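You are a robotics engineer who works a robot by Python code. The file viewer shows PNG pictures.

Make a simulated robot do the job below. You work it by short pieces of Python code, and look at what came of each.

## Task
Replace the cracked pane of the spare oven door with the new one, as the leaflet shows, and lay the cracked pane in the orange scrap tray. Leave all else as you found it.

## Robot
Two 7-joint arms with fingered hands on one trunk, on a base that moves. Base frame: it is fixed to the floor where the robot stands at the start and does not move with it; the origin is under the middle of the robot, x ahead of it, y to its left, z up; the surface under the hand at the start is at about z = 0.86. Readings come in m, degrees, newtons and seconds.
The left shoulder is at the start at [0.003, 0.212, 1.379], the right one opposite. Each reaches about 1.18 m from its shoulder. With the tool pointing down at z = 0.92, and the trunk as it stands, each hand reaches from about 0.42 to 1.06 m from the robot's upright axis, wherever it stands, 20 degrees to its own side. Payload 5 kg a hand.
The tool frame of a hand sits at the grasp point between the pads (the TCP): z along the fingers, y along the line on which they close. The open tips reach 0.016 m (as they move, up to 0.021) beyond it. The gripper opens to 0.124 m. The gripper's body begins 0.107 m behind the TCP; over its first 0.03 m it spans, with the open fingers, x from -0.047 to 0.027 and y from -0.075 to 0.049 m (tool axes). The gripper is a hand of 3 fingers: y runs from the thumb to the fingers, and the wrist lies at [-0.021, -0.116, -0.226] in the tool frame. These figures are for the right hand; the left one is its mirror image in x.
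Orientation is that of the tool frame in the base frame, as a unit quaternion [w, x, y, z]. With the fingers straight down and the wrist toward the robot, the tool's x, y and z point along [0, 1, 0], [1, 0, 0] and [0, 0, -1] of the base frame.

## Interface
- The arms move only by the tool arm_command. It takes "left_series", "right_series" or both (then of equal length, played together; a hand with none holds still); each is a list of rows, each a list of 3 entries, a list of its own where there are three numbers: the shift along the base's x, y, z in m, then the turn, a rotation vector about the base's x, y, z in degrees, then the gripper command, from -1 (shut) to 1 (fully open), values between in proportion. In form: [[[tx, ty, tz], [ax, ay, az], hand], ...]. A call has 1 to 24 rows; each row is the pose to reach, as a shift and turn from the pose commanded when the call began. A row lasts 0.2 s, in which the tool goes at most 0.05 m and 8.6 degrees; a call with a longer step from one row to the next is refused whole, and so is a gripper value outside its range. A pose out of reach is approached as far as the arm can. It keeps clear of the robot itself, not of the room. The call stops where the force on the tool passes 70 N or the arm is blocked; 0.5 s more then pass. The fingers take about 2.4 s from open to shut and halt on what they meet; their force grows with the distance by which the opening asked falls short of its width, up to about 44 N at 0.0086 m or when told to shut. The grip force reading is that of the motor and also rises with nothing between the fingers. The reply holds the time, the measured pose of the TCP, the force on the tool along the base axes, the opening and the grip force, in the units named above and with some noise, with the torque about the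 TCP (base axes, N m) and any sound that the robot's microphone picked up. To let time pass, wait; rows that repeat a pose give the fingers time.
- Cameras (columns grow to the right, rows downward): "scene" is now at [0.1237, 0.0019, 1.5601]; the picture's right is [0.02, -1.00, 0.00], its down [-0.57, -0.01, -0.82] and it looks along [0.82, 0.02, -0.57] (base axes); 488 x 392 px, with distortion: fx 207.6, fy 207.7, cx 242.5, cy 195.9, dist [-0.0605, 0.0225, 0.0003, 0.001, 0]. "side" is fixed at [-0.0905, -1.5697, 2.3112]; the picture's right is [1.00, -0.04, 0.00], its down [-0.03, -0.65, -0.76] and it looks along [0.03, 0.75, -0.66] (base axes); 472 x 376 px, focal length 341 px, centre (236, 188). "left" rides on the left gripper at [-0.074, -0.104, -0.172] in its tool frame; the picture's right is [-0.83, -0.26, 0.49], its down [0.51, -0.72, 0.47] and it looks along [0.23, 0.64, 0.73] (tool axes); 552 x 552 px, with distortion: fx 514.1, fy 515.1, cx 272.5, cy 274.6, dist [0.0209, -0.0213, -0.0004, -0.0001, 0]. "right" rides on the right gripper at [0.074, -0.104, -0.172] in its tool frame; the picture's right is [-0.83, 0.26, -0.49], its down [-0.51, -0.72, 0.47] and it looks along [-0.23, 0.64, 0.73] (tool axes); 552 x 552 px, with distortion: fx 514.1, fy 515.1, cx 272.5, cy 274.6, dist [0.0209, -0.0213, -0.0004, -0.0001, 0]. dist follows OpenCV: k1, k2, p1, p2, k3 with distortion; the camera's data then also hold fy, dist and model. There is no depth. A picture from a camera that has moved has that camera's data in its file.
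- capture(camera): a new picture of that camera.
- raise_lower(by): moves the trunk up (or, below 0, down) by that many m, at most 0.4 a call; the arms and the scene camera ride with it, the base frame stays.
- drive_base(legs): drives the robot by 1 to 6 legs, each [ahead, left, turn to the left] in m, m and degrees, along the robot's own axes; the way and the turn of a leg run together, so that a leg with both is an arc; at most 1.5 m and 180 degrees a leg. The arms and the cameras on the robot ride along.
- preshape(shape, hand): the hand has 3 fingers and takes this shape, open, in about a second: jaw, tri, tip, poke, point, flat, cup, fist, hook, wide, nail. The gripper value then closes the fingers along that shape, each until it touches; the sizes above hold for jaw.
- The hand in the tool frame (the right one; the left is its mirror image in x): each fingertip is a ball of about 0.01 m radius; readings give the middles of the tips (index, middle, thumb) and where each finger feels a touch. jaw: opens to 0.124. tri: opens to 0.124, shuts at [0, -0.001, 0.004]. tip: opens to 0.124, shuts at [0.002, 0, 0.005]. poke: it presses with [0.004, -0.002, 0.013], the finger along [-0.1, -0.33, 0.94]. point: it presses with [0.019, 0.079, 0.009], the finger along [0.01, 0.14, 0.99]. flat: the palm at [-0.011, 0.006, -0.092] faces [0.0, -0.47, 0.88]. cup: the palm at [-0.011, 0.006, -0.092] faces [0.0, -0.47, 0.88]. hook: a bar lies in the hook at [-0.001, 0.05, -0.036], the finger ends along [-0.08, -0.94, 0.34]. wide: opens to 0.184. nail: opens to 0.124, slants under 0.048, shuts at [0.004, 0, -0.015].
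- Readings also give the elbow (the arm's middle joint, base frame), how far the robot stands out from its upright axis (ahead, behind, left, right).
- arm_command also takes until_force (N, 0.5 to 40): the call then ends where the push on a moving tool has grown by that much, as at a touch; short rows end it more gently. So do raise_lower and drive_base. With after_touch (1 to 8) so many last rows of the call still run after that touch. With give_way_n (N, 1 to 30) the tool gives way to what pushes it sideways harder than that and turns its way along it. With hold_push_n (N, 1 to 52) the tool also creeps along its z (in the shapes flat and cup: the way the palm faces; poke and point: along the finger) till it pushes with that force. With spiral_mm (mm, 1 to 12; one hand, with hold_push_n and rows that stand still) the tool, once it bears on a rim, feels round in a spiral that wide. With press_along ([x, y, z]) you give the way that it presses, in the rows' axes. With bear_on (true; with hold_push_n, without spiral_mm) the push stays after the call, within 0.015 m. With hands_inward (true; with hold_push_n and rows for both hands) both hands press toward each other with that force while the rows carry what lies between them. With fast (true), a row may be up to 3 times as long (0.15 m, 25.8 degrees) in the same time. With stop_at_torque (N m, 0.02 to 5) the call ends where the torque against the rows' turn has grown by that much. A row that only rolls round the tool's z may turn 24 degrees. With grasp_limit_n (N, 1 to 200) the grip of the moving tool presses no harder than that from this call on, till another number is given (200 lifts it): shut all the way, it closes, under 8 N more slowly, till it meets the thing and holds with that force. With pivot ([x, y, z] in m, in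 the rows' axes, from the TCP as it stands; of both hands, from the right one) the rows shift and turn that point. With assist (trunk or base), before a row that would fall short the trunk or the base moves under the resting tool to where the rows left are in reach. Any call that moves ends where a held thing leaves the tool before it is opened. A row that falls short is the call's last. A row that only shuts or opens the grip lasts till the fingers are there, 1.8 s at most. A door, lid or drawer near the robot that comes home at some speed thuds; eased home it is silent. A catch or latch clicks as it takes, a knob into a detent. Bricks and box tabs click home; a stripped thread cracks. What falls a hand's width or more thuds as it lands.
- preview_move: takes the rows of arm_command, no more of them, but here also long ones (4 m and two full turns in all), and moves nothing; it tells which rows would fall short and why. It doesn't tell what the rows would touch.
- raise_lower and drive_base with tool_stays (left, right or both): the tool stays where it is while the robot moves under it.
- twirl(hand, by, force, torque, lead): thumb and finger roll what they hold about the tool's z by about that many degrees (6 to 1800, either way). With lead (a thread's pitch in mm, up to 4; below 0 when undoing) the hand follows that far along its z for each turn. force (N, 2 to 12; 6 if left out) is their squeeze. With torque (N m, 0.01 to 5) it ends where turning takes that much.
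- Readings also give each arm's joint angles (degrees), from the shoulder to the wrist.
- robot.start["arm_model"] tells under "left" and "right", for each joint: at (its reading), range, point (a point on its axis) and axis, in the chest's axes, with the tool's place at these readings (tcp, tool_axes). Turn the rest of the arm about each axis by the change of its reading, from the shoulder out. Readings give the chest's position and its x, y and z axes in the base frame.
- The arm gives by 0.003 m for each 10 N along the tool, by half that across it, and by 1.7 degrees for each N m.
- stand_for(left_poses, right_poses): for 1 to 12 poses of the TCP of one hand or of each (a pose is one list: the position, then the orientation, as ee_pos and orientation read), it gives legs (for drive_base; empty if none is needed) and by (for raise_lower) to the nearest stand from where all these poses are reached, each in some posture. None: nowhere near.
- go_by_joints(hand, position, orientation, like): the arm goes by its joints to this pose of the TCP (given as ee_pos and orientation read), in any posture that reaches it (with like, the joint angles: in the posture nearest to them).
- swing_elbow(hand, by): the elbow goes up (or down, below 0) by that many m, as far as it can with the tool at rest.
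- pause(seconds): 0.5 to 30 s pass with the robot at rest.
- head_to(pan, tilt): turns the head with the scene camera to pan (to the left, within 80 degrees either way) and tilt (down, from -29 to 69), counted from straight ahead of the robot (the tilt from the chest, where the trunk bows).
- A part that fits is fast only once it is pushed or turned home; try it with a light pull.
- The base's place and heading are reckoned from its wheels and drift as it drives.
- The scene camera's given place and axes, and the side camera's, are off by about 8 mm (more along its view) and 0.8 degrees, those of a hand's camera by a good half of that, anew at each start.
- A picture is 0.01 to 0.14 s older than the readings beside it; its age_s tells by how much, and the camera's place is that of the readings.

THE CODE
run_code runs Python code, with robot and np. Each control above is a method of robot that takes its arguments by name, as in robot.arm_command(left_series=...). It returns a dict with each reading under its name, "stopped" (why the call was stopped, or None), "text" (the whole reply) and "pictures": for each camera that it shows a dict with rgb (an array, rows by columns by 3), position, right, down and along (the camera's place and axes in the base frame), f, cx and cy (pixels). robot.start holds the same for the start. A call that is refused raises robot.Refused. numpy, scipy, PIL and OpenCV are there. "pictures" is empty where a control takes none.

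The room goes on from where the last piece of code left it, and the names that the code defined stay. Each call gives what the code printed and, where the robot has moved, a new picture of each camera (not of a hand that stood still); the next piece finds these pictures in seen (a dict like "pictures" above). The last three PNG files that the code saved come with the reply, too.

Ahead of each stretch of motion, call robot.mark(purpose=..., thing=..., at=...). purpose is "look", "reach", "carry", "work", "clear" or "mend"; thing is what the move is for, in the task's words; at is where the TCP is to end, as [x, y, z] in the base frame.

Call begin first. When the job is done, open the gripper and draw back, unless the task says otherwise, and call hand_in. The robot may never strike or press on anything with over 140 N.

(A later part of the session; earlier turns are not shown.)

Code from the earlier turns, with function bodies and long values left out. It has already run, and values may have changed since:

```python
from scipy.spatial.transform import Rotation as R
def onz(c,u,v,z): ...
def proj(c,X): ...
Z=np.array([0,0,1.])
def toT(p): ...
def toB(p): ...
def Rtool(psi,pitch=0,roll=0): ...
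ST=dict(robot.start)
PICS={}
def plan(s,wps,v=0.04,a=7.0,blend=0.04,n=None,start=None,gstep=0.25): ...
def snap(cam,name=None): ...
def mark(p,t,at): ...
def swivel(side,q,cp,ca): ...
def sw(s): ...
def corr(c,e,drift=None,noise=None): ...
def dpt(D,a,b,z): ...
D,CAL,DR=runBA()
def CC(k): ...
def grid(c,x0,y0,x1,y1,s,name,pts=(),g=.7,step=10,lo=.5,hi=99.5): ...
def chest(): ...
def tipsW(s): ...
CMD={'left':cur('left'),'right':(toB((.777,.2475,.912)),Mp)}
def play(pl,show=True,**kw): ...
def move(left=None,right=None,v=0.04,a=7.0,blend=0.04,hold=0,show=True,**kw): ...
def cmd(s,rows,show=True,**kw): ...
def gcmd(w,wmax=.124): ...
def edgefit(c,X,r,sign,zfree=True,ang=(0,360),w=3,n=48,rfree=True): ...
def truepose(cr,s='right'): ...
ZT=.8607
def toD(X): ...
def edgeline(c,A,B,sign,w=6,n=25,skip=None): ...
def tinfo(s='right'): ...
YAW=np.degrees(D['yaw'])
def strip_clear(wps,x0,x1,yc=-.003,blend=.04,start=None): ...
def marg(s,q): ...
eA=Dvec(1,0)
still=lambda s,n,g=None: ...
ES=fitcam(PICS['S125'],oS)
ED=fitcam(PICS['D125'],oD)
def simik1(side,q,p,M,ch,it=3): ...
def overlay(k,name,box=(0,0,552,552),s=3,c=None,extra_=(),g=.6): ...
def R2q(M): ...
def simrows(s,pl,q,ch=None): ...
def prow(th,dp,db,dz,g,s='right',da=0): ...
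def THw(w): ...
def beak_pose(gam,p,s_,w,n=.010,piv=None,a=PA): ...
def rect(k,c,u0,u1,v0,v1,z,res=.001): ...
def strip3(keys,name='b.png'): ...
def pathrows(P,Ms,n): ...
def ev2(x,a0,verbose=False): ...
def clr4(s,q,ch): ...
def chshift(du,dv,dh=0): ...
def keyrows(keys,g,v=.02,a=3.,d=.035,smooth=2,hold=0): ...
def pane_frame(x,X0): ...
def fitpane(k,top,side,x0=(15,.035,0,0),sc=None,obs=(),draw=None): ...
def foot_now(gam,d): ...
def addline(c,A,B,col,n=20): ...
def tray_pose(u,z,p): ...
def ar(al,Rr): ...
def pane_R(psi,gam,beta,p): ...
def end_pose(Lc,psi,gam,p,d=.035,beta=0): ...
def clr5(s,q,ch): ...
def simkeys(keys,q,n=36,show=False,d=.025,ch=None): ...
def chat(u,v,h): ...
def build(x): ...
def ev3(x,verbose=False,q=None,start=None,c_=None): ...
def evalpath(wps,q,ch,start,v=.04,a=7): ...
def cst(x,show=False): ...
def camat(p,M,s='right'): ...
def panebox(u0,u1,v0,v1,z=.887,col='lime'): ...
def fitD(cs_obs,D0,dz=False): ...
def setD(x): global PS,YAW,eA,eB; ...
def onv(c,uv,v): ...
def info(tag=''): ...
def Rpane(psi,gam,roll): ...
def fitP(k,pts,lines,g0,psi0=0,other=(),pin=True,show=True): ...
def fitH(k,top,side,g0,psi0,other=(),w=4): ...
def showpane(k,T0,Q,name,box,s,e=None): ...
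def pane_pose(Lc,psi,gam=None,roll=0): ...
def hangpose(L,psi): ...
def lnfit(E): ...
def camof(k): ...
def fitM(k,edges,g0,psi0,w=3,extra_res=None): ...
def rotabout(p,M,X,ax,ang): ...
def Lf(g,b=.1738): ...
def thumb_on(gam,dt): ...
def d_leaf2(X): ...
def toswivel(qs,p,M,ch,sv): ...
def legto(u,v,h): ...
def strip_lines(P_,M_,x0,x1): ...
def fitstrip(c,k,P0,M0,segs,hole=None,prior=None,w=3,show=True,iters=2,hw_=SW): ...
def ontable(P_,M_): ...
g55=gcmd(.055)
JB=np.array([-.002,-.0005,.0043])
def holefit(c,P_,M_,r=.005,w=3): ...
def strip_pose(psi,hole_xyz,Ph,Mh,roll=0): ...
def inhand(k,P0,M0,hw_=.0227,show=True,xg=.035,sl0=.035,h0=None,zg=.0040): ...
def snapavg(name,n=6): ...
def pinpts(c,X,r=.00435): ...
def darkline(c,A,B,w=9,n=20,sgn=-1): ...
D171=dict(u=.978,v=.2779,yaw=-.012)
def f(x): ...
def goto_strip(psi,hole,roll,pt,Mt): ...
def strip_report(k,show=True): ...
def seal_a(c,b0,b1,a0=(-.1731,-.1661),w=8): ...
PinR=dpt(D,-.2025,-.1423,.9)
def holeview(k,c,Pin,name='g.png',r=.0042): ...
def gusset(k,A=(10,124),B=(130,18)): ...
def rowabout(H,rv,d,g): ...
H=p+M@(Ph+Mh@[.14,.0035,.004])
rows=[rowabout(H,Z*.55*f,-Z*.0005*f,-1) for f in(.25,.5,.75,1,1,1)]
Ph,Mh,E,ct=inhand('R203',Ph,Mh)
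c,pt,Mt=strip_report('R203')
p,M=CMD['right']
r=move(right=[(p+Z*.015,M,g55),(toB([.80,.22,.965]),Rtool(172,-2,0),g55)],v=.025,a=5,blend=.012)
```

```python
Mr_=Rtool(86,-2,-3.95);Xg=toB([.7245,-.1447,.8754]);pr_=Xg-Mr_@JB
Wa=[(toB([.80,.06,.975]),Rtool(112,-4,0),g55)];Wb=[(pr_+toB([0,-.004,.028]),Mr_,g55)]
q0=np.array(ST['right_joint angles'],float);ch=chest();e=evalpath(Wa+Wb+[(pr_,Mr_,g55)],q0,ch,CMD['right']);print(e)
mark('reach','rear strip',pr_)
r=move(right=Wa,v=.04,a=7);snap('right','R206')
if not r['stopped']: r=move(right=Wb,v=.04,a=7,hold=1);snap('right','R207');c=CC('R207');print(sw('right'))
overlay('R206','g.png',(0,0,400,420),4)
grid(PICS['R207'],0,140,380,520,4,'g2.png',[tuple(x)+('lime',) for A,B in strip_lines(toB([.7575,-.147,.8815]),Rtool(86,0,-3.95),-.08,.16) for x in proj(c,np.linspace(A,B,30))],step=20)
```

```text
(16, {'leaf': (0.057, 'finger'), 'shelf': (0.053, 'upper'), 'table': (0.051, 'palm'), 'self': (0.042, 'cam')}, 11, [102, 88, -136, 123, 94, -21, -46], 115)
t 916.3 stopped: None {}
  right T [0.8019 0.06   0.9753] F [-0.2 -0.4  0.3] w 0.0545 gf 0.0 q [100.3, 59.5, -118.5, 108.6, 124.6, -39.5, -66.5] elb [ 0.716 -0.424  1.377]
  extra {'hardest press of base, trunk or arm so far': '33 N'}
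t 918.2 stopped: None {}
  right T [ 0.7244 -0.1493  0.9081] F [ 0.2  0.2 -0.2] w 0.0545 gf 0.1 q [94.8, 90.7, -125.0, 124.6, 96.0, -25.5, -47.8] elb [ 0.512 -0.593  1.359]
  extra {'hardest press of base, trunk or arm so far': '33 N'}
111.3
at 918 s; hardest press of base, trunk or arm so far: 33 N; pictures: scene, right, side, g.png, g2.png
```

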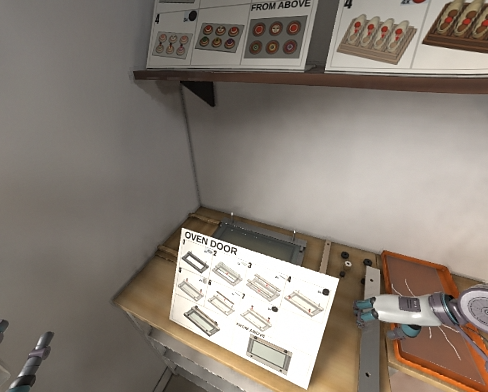

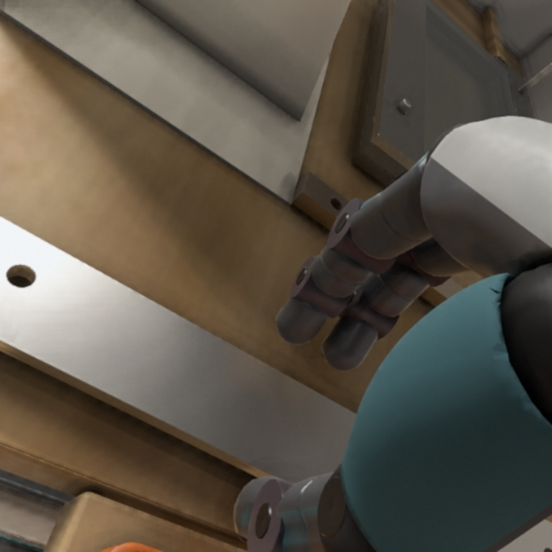

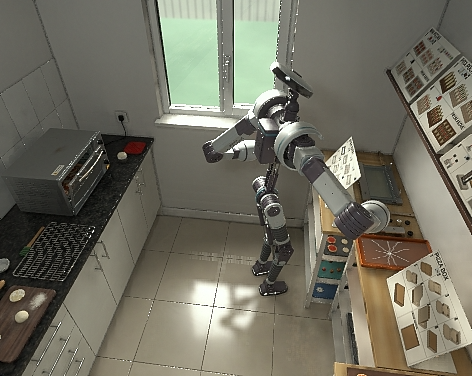

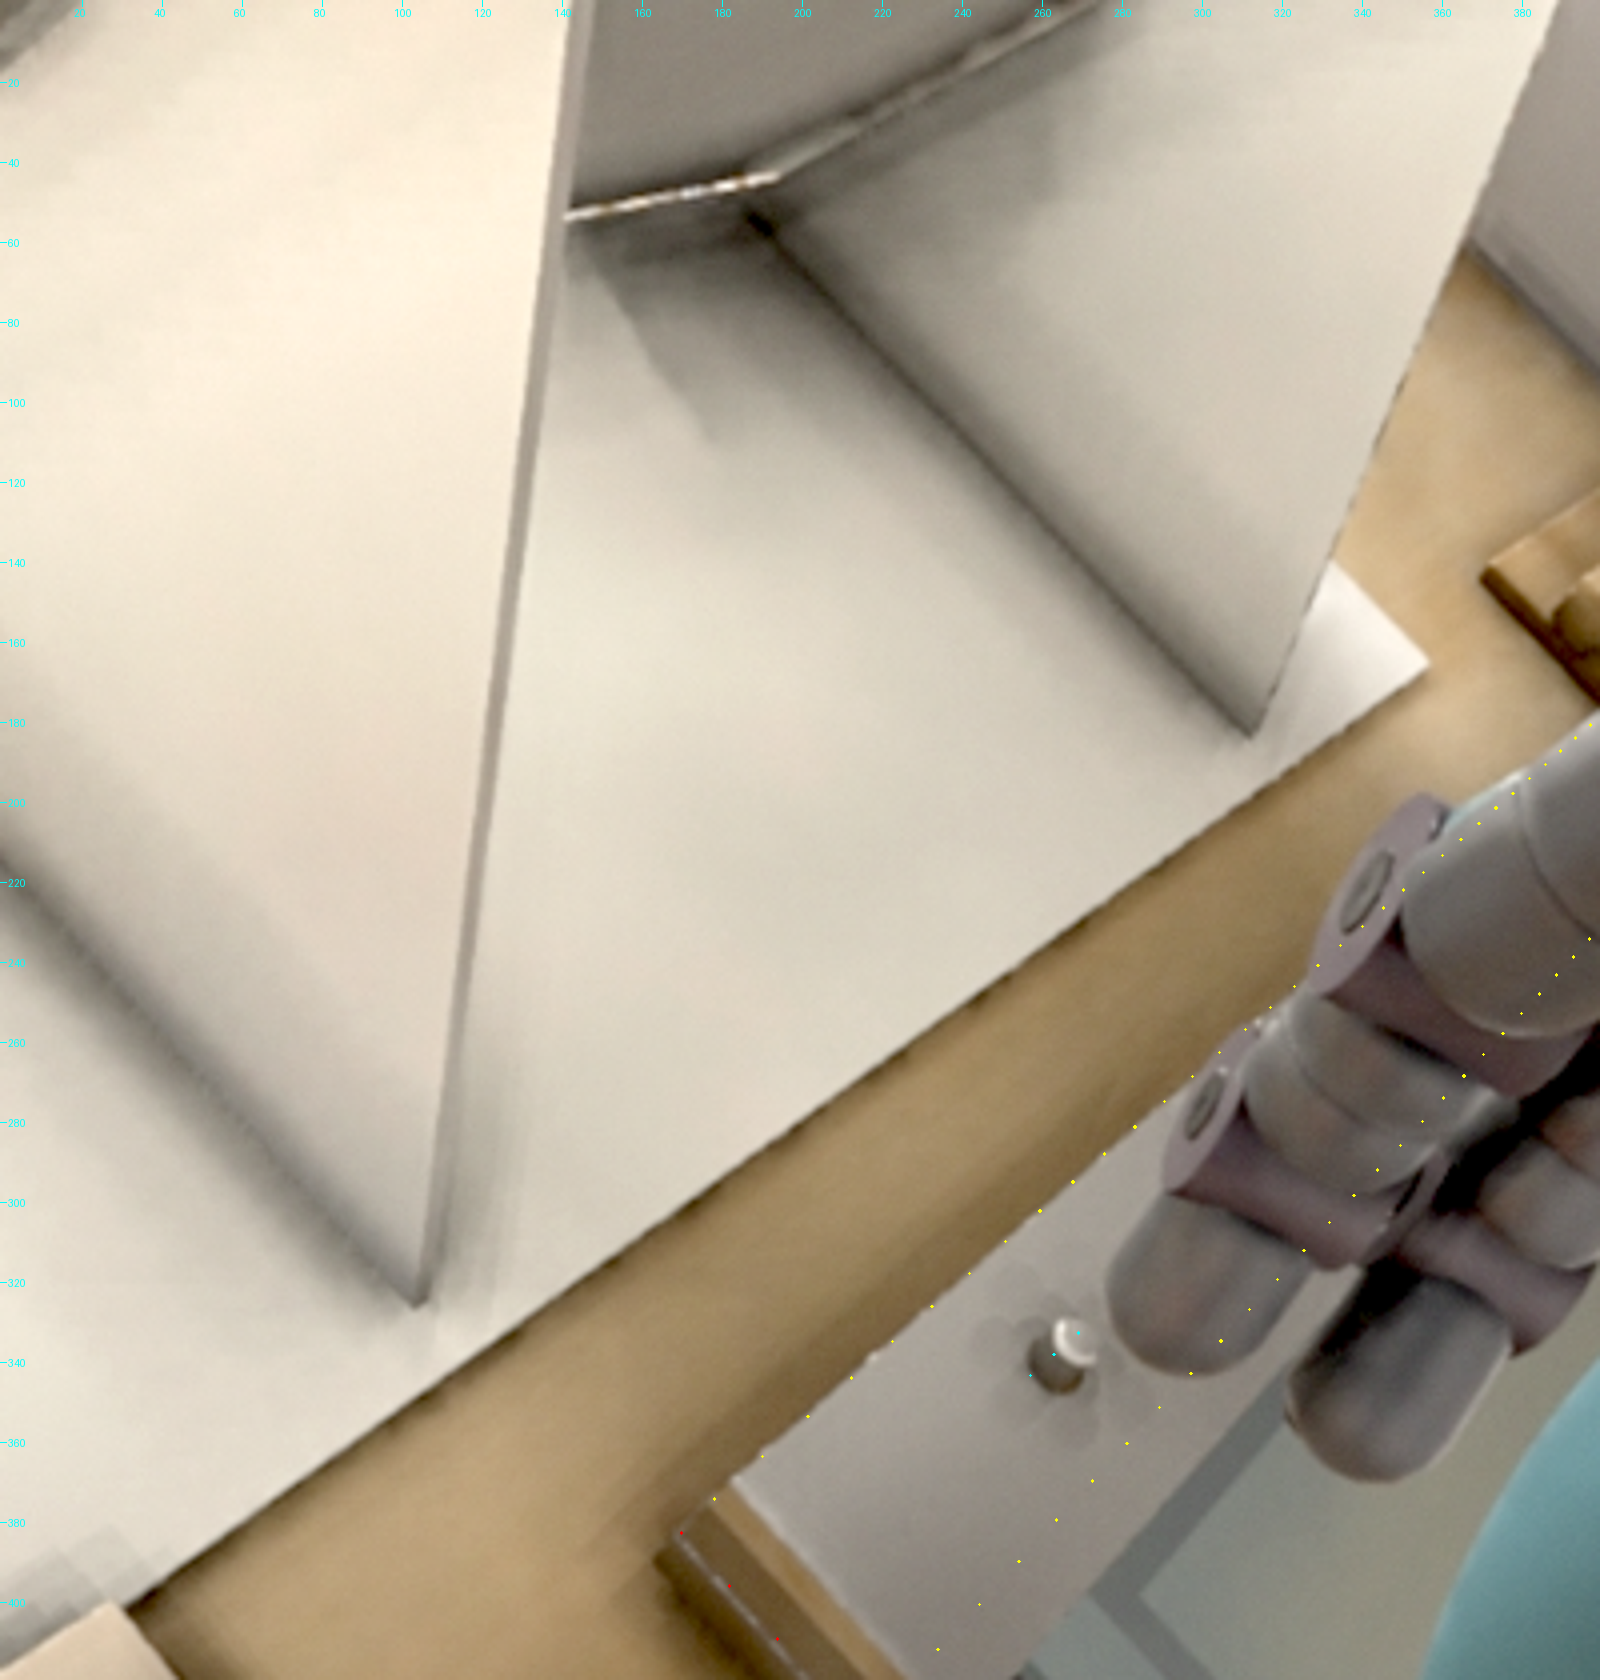

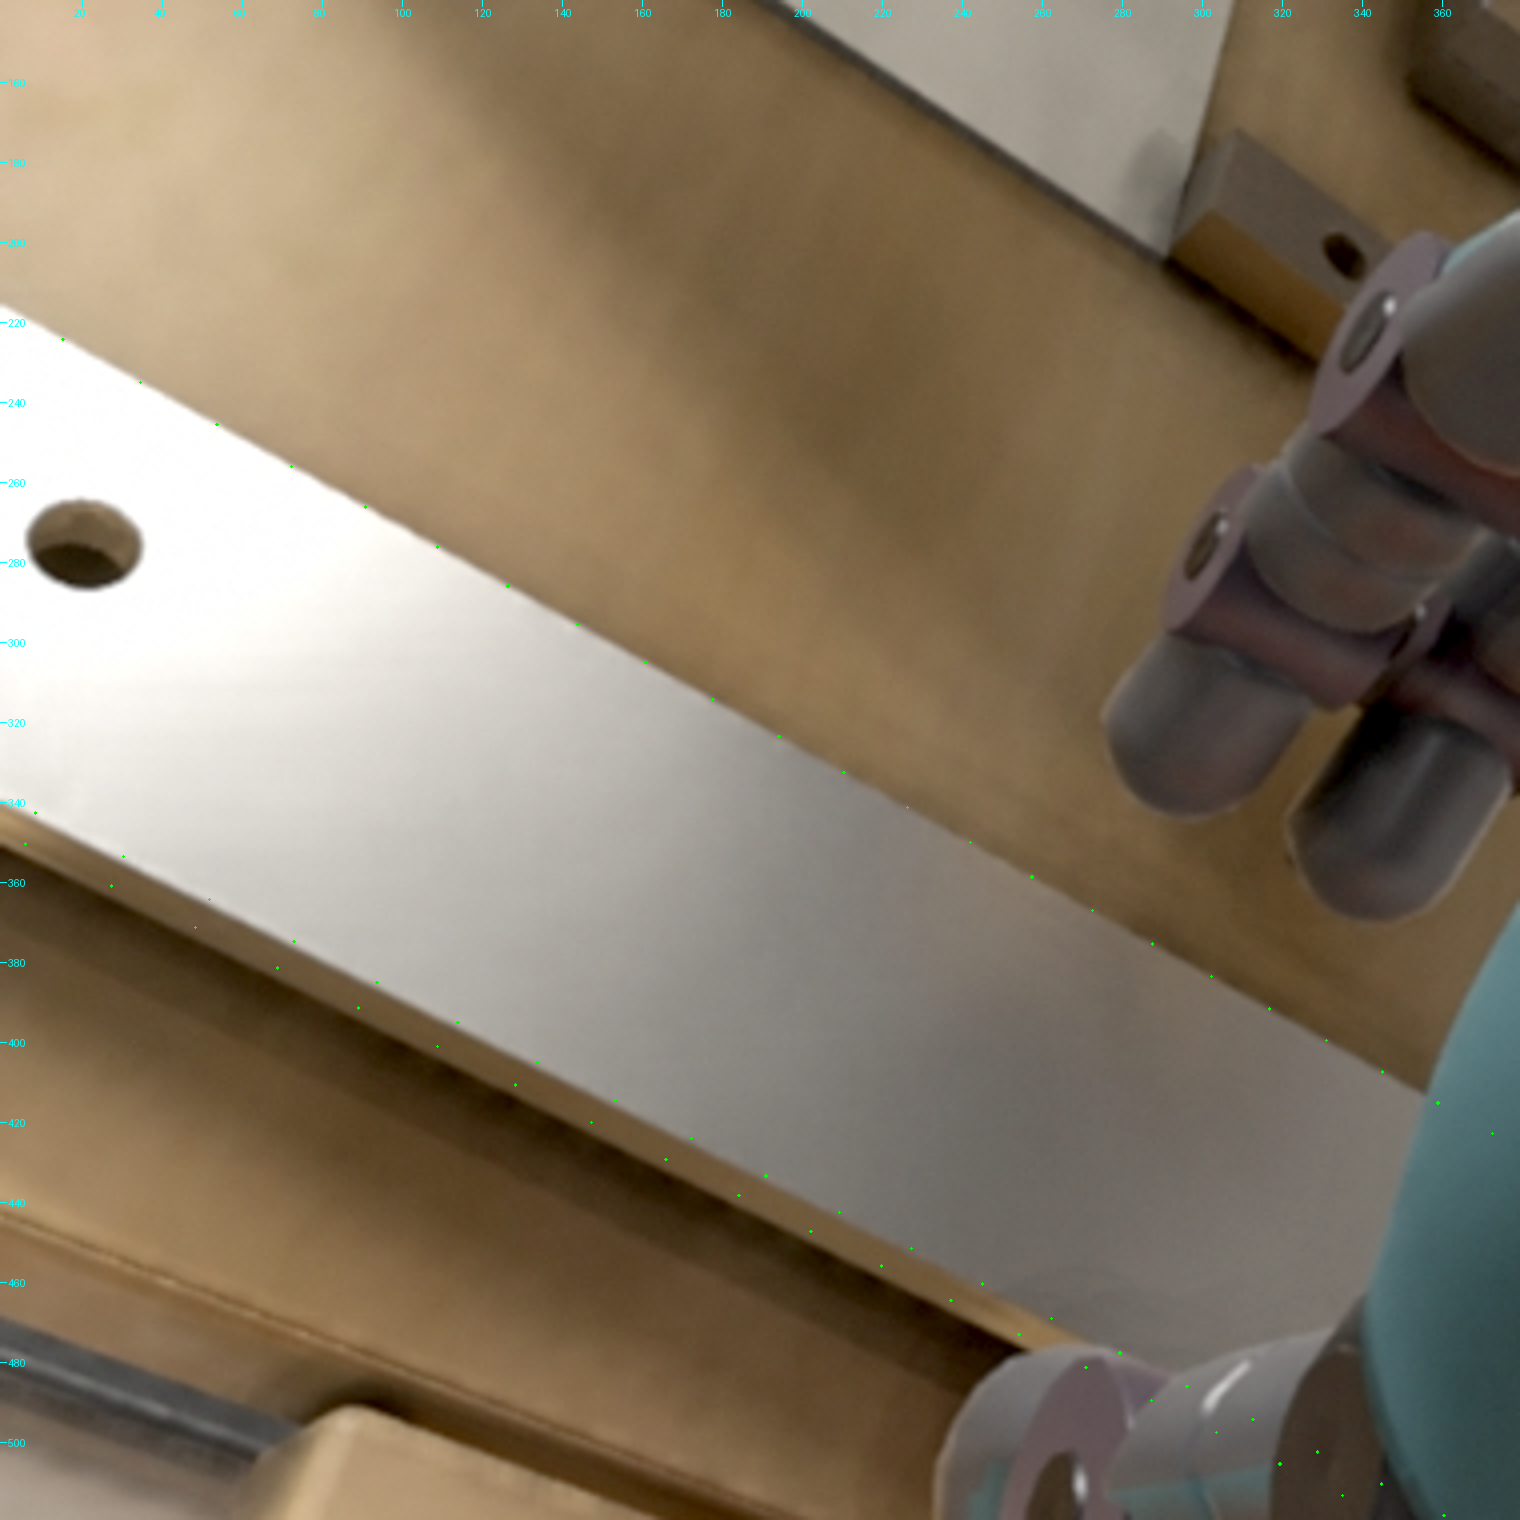

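```python
Pr_,Mrs,E=fitstrip(c,'rear',toB([.7525,-.147,.8818]),Rtool(86,0,-3.95),[(.14,.0,0),(.12,.02,0),(None,0,0)],hole=(20.7,275.3),prior=lambda P_,M_:[((P_+M_@[.195,0,.008])[2]-ZT)/.0005,M_[2,1]/.004,(np.degrees(np.arcsin(M_[2,0]))+3.95)/.15],w=4,iters=3,hw_=.0227)
Xg=Pr_+Mrs@[.029,0,.0038];print(toT(Xg));Xg[2]=.8758;Mr_=Rtool(85.9,-2,-3.95);pr_=Xg-Mr_@JB
mark('reach','rear strip',pr_)
r=move(right=[(pr_+Z*.015,Mr_,g55),(pr_,Mr_,g55)],v=.007,blend=.005,hold=1);print([toT(x).round(4) for x in tipsW('right')]);tinfo()
if not r['stopped']:
    mark('carry','rear strip',pr_)
    r=cmd('right',still('right',2,-1),grasp_limit_n=20);print([toT(x).round(4) for x in tipsW('right')]);tinfo();snap('right','R208')
    pt,Mt=truepose(CC('R208'));Ph,Mh,E,ct=inhand('R208',Mt.T@(Pr_-pt),Mt.T@Mrs,xg=.03)
```

```text
rear centre [ 0.7513 -0.1472  0.8817] psi 85.96 slope x -3.91 y -0.12 res 0.09 [-0.2  0.4 -0.6 -0.5  0.3  0.1 -0.   0.   0.   0.   0. ]
[ 0.7227 -0.1452  0.8759]
t 919.7 stopped: None {}
  right T [ 0.7225 -0.1441  0.8813] F [-0.2 -1.2 -0.6] w 0.0545 gf 0.0 q [92.1, 87.8, -126.1, 123.0, 93.5, -21.2, -45.7] elb [ 0.535 -0.582  1.353]
  extra {'hardest press of base, trunk or arm so far': '33 N'}
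[array([ 0.7157, -0.1064,  0.8776]), array([ 0.742 , -0.1085,  0.8796]), array([ 0.7197, -0.1822,  0.8759])]
  tips [[10.0, 36.9, 4.4], [-16.4, 36.9, 4.3], [0.1, -38.4, 3.9]] touch rel None torque [0.01 0.   0.  ]
t 921.2 stopped: None {}
  right T [ 0.7223 -0.1439  0.8813] F [-0.5 -0.4  0.4] w 0.0384 gf 20.5 q [92.1, 87.8, -126.1, 123.0, 93.5, -21.2, -45.6] elb [ 0.535 -0.582  1.353]
  extra {'left_mean force': [0.01, 0.11, -0.05], 'right_mean force': [-0.13, 0.17, 0.08], 'right_touch': [[0.0084, 0.021, 0.0057], [-0.0164, 0.0206, 0.0052], [0.0009, -0.0236, 0.0044]], 'hardest press of base, trunk or arm so far': '33 N'}
[array([ 0.7174, -0.1147,  0.8775]), array([ 0.7405, -0.1177,  0.8783]), array([ 0.72  , -0.1754,  0.8771])]
  tips [[7.4, 28.5, 4.4], [-15.8, 27.4, 5.2], [0.0, -31.8, 3.0]] touch rel [[1.0, -7.5, 1.3], [-0.6, -6.8, 0.0], [0.9, 8.2, 1.4]] torque [ 0.02 -0.04 -0.02]
R208 hole px [ 34.4 255.3] -0.11 0.09 hole in tool [109.2    2.19   0.33] far hole [-170.8     1.36    1.9 ] rotvec [2.34 0.33 0.16]
at 921 s; hardest press of base, trunk or arm so far: 33 N; pictures: scene, right, side
```

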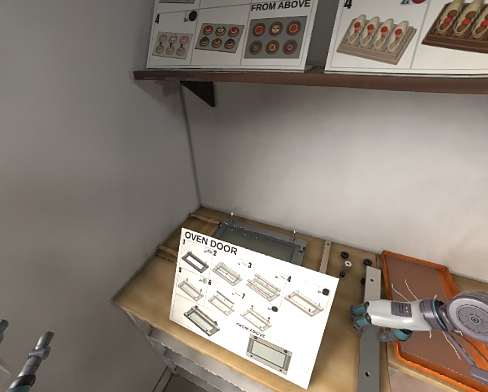

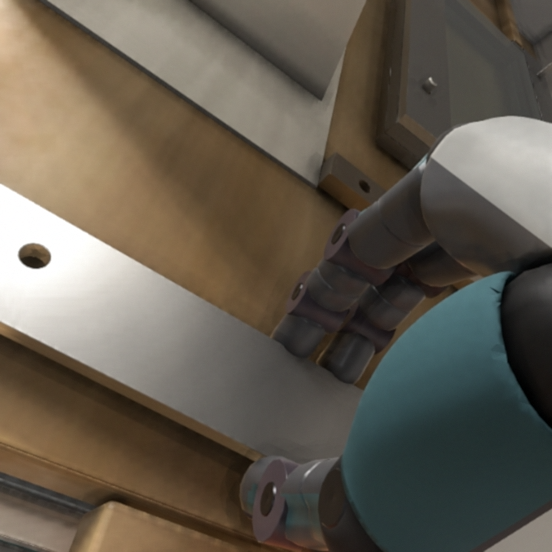

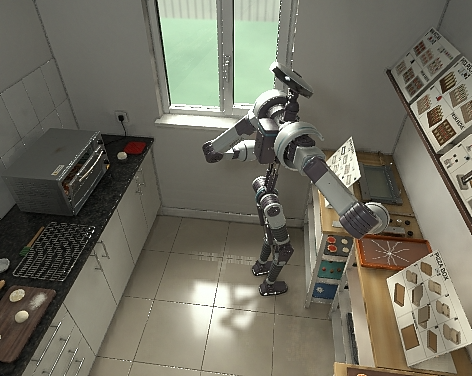

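```python
Mh_s=Mh@R.from_rotvec([0,2.5,0],degrees=True).as_matrix();G_=Ph+Mh@[.03,0,.004];Ph_s=G_-Mh_s@[.03,0,.004]
pD,MD=strip_pose(YAW,dpt(D,-.04,.14,.9442+.008+.010),Ph_s,Mh_s,roll=-1.5);print(toT(pD))
p,M=CMD['right'];q0=np.array(ST['right_joint angles'],float);ch=chest()
for mid in([((.735,-.145,.93),86),((.81,-.14,.965),70),((.87,-.11,.975),38),((.92,.03,.975),5)],[((.735,-.145,.93),86),((.81,-.16,.97),70),((.87,-.14,.985),38),((.93,.02,.985),8)]):
    wR=[(p+Z*.012,M,-1)]+[(toB(x),Rtool(ps,-2,-4),-1) for x,ps in mid]+[(pD,MD,-1)]
    print(evalpath(wR,q0,ch,CMD['right'],v=.03,a=6));strip_clear(wR,.165,-.226,yc=0)
pl=plan('right',wR,v=.03,a=6,start=CMD['right']);Q=simrows('right',pl,q0,ch)
for i,(q,x_) in enumerate(zip(Q,pl)):
    if i%2: print(i,toT(x_[0]).round(3),q.round().astype(int).tolist(),round(marg('right',q)),round(swivel('right',q,*ch)),{a:b for a,b in clr5('right',q,ch).items() if b[0]<.05})
qe=simik1('right',Q[-1],*strip_pose(YAW,dpt(D,0,.14,.902),Ph_s,Mh_s),ch,6);print(qe.round(),swivel('right',qe,*ch),{a:b for a,b in clr5('right',qe,ch).items() if b[0]<.06})
```

```text
[0.9391 0.3092 0.9659]
(26, {'leaf': (0.057, 'cam'), 'rear': (0.062, 'finger'), 'table': (0.066, 'palm')}, 19, [89, 21, -104, 89, 44, -82, 99], 98)
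strip: leaflet 0.011 studs [0.233 0.024] max u 1.036 min z 0.866
(27, {'leaf': (0.069, 'cam'), 'rear': (0.062, 'finger'), 'shelf': (0.064, 'upper'), 'table': (0.065, 'palm')}, 19, [90, 21, -105, 89, 45, -81, 100], 99)
strip: leaflet 0.032 studs [0.277 0.028] max u 1.036 min z 0.866
1 [ 0.733 -0.145  0.921] [95, 90, -123, 125, 96, -27, -46] 19 110 {}
3 [ 0.776 -0.153  0.952] [98, 91, -120, 123, 92, -29, -34] 21 106 {}
5 [ 0.817 -0.155  0.971] [99, 91, -119, 122, 81, -29, -14] 22 105 {}
7 [ 0.84  -0.15   0.977] [100, 89, -118, 123, 63, -31, 12] 21 104 {}
9 [ 0.86  -0.139  0.982] [100, 86, -118, 124, 49, -36, 36] 20 104 {}
11 [ 0.884 -0.103  0.985] [99, 79, -117, 124, 39, -45, 57] 20 104 {}
13 [ 0.904 -0.049  0.985] [97, 70, -114, 122, 35, -56, 74] 22 104 {}
15 [0.923 0.006 0.985] [96, 60, -112, 118, 36, -66, 86] 26 103 {}
17 [0.931 0.063 0.982] [95, 52, -110, 114, 38, -71, 92] 30 102 {}
19 [0.933 0.121 0.978] [94, 45, -109, 110, 40, -75, 95] 34 102 {}
21 [0.935 0.179 0.974] [93, 37, -108, 104, 41, -77, 98] 38 101 {}
23 [0.937 0.237 0.971] [92, 30, -107, 98, 43, -79, 99] 36 100 {}
25 [0.939 0.295 0.967] [91, 23, -106, 91, 44, -81, 100] 34 100 {}
[  86.   20. -107.   80.   42.  -73.   98.] 99.90541078361231 {'rear': (0.022, 'finger')}
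at 921 s; hardest press of base, trunk or arm so far: 33 N; pictures: none, as the robot has not moved
```

```python
mark('carry','rear strip',pD)
r=play({'right':plan('right',wR[:2],v=.014,a=2,blend=.01,start=CMD['right'])},show=False)
if not r['stopped']: r=move(right=wR[2:],v=.03,a=6,hold=2)
tinfo();snap('right','R209');snap('scene','S209')
Ph,Mh,E,ct=inhand('R209',Ph_s,Mh_s,xg=.03,zg=.005)
overlay('R209','g2.png',(0,100,380,552),4)
```

```text
t 929.3 stopped: None {}
  right T [0.9413 0.3114 0.9663] F [-0.5 -0.1 -1.8] w 0.038 gf 20.2 q [88.3, 21.5, -101.6, 88.6, 42.3, -82.8, 97.4] elb [ 0.789 -0.122  1.306]
  extra {'left_mean force': [0.03, 0.05, 0.13], 'right_mean force': [0.39, 0.42, -1.14], 'right_touch': [[0.0081, 0.0212, 0.005], [-0.0163, 0.0213, 0.0048], [0.001, -0.0242, 0.0043]], 'hardest press of base, trunk or arm so far': '33 N'}
  tips [[9.5, 27.9, 5.4], [-15.9, 28.7, 4.4], [1.1, -31.9, 3.0]] touch rel [[-1.4, -6.7, -0.4], [-0.4, -7.4, 0.4], [-0.1, 7.7, 1.3]] torque [0.01 0.   0.02]
R209 hole px [ 37.3 248.6] -0.75 0.11 hole in tool [108.64   1.44  -5.94] far hole [-170.67    3.46   13.66] rotvec [ 2.05  4.01 -0.49]
at 929 s; hardest press of base, trunk or arm so far: 33 N; pictures: scene, right, side, g2.png
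```

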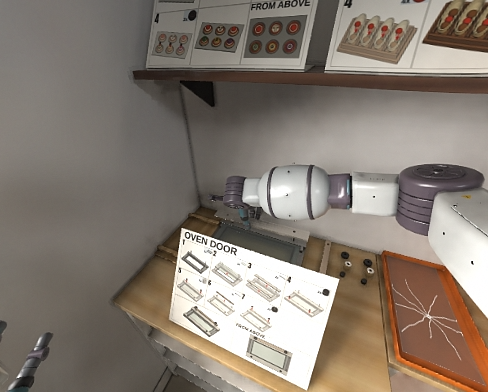

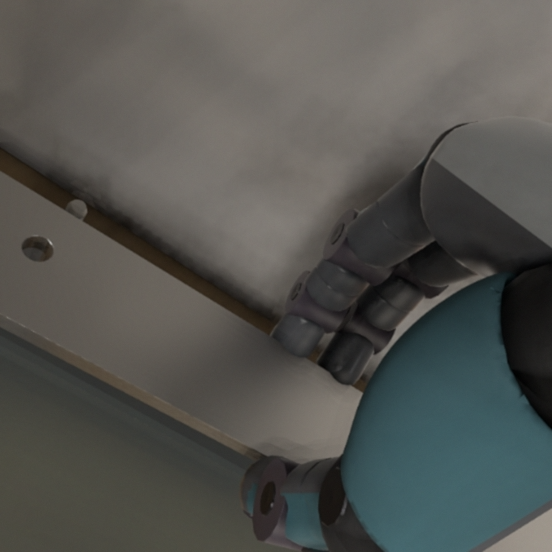

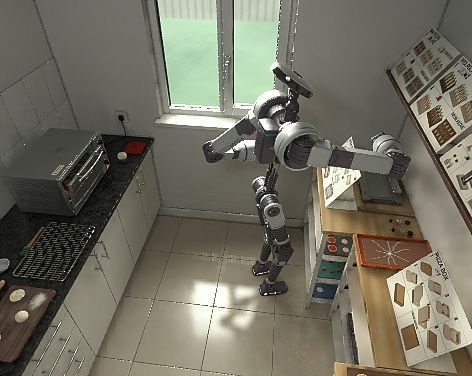

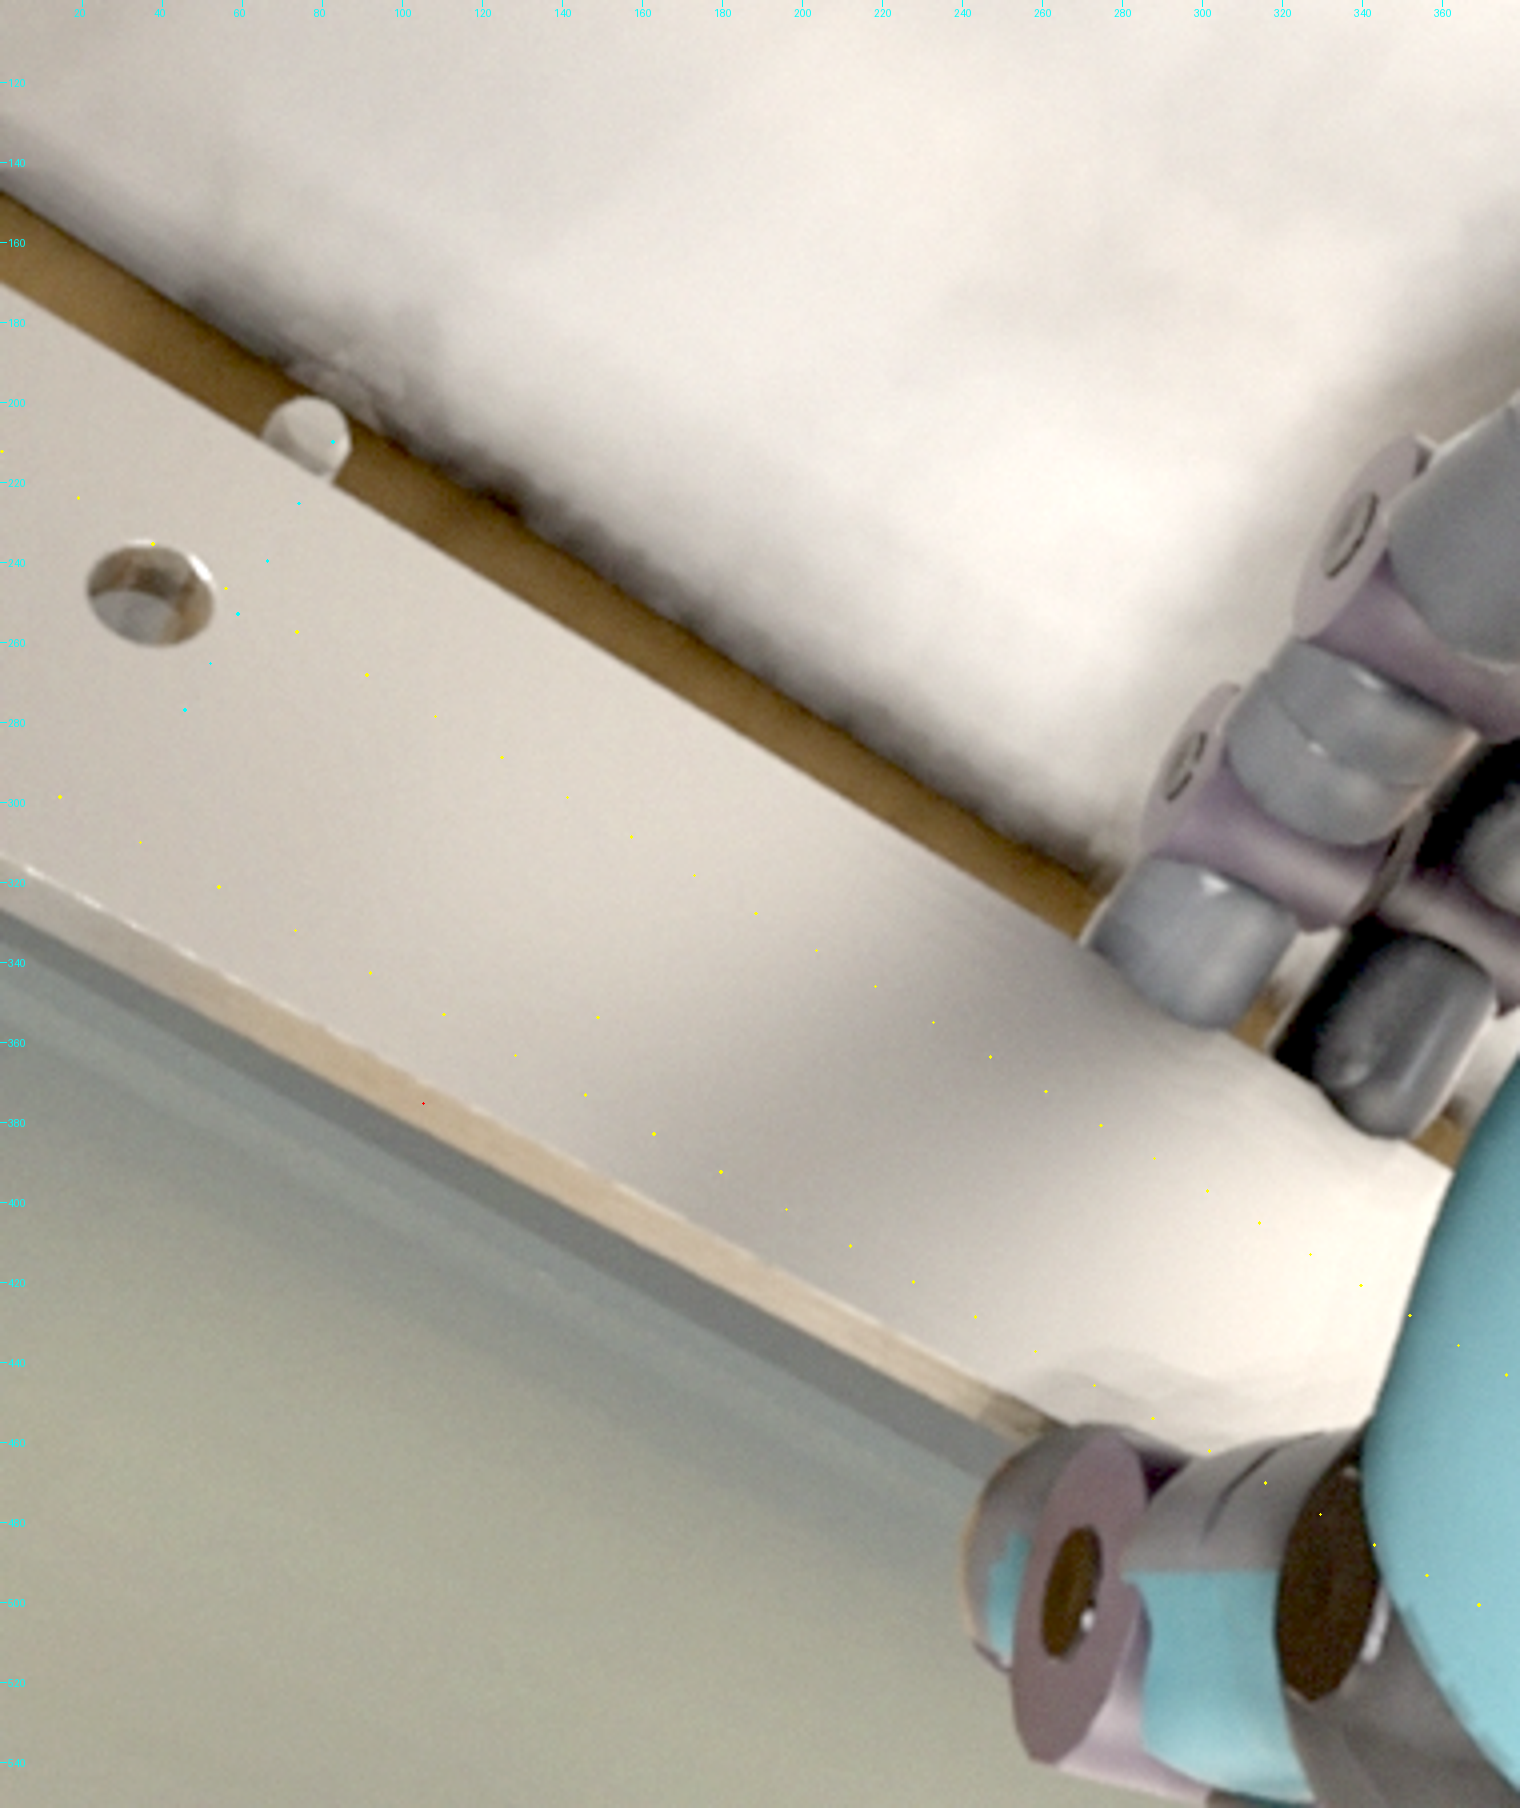

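```python
c,pt,Mt=strip_report('R209');c['rgb']=PICS['R209']['rgb']
X,r_,e2,E=edgefit(c,onz(c,77.5,207.5,.9432),.0038,-1,ang=(-85,95),w=3,n=24,rfree=True);print('stud',toD(X).round(4),r_,e2)
grid(PICS['R209'],55,185,105,235,16,'g.png',[tuple(e)+('red',) for e in E]+pinpts(c,X,r_)[:18],g=.8)
def line_a(c,a_,b0,b1,z,w=6,sign=0,n=10):
    E=edgeline(c,dpt(D,a_,b0,z),dpt(D,a_,b1,z),sign,w=w,n=n);X=np.array([toD(onz(c,*e,z))[:2] for e in E]);k_=np.polyfit(X[:,1],X[:,0],1);print('  line %.4f: a at b0 %.4f slope %.4f'%(a_,np.polyval(k_,b0),k_[0]),'res %.2f mm'%(np.std(np.polyval(k_,X[:,1])-X[:,0])*1000));return E
Es=[line_a(c,*x) for x in((-.0186,.125,.05,.885),(-.029,.125,.05,.8804,4),(-.036,.125,.05,.8804,4),(.071,.19,.03,ZT,8))]
grid(PICS['R209'],0,130,300,520,4,'g2.png',[tuple(e)+('red',) for E in Es for e in E],g=1,step=20)
c1=CC('R171');c1['rgb']=PICS['R171']['rgb'];Dsave=dict(D);D.update(D171);line_a(c1,.072,.32,.12,ZT,5);line_a(c1,-.018,.15,-.12,.885,4);D.update(Dsave)
overlay('S209','m.png',(200,180,330,270),12,c=corr(PICS['S209'],ES),extra_=[(pt+Mt@A,pt+Mt@B,'lime') for A,B in strip_lines(Ph,Mh,-.195,.195)[:2]])
```

```text
R209 reading - command [0.0021 0.0018 0.0007] [-0.26 -0.31  0.33] ee [0.0022 0.0022 0.0004] 
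  hole [-0.0395  0.1416  0.964 ] far [-0.0343 -0.1383  0.9666]
stud [0.0013 0.1425 0.9432] 0.0033957415267522164 0.08452060943569054
  line -0.0186: a at b0 -0.0183 slope 0.0122 res 1.57 mm
  line -0.0290: a at b0 -0.0306 slope -0.0183 res 0.02 mm
  line -0.0360: a at b0 -0.0344 slope 0.0067 res 0.04 mm
  line 0.0710: a at b0 0.0736 slope -0.0190 res 1.83 mm
  line 0.0720: a at b0 0.0695 slope -0.0191 res 2.56 mm
  line -0.0180: a at b0 -0.0198 slope -0.0081 res 0.10 mm
at 929 s; hardest press of base, trunk or arm so far: 33 N; pictures: g.png, g2.png, m.png
```

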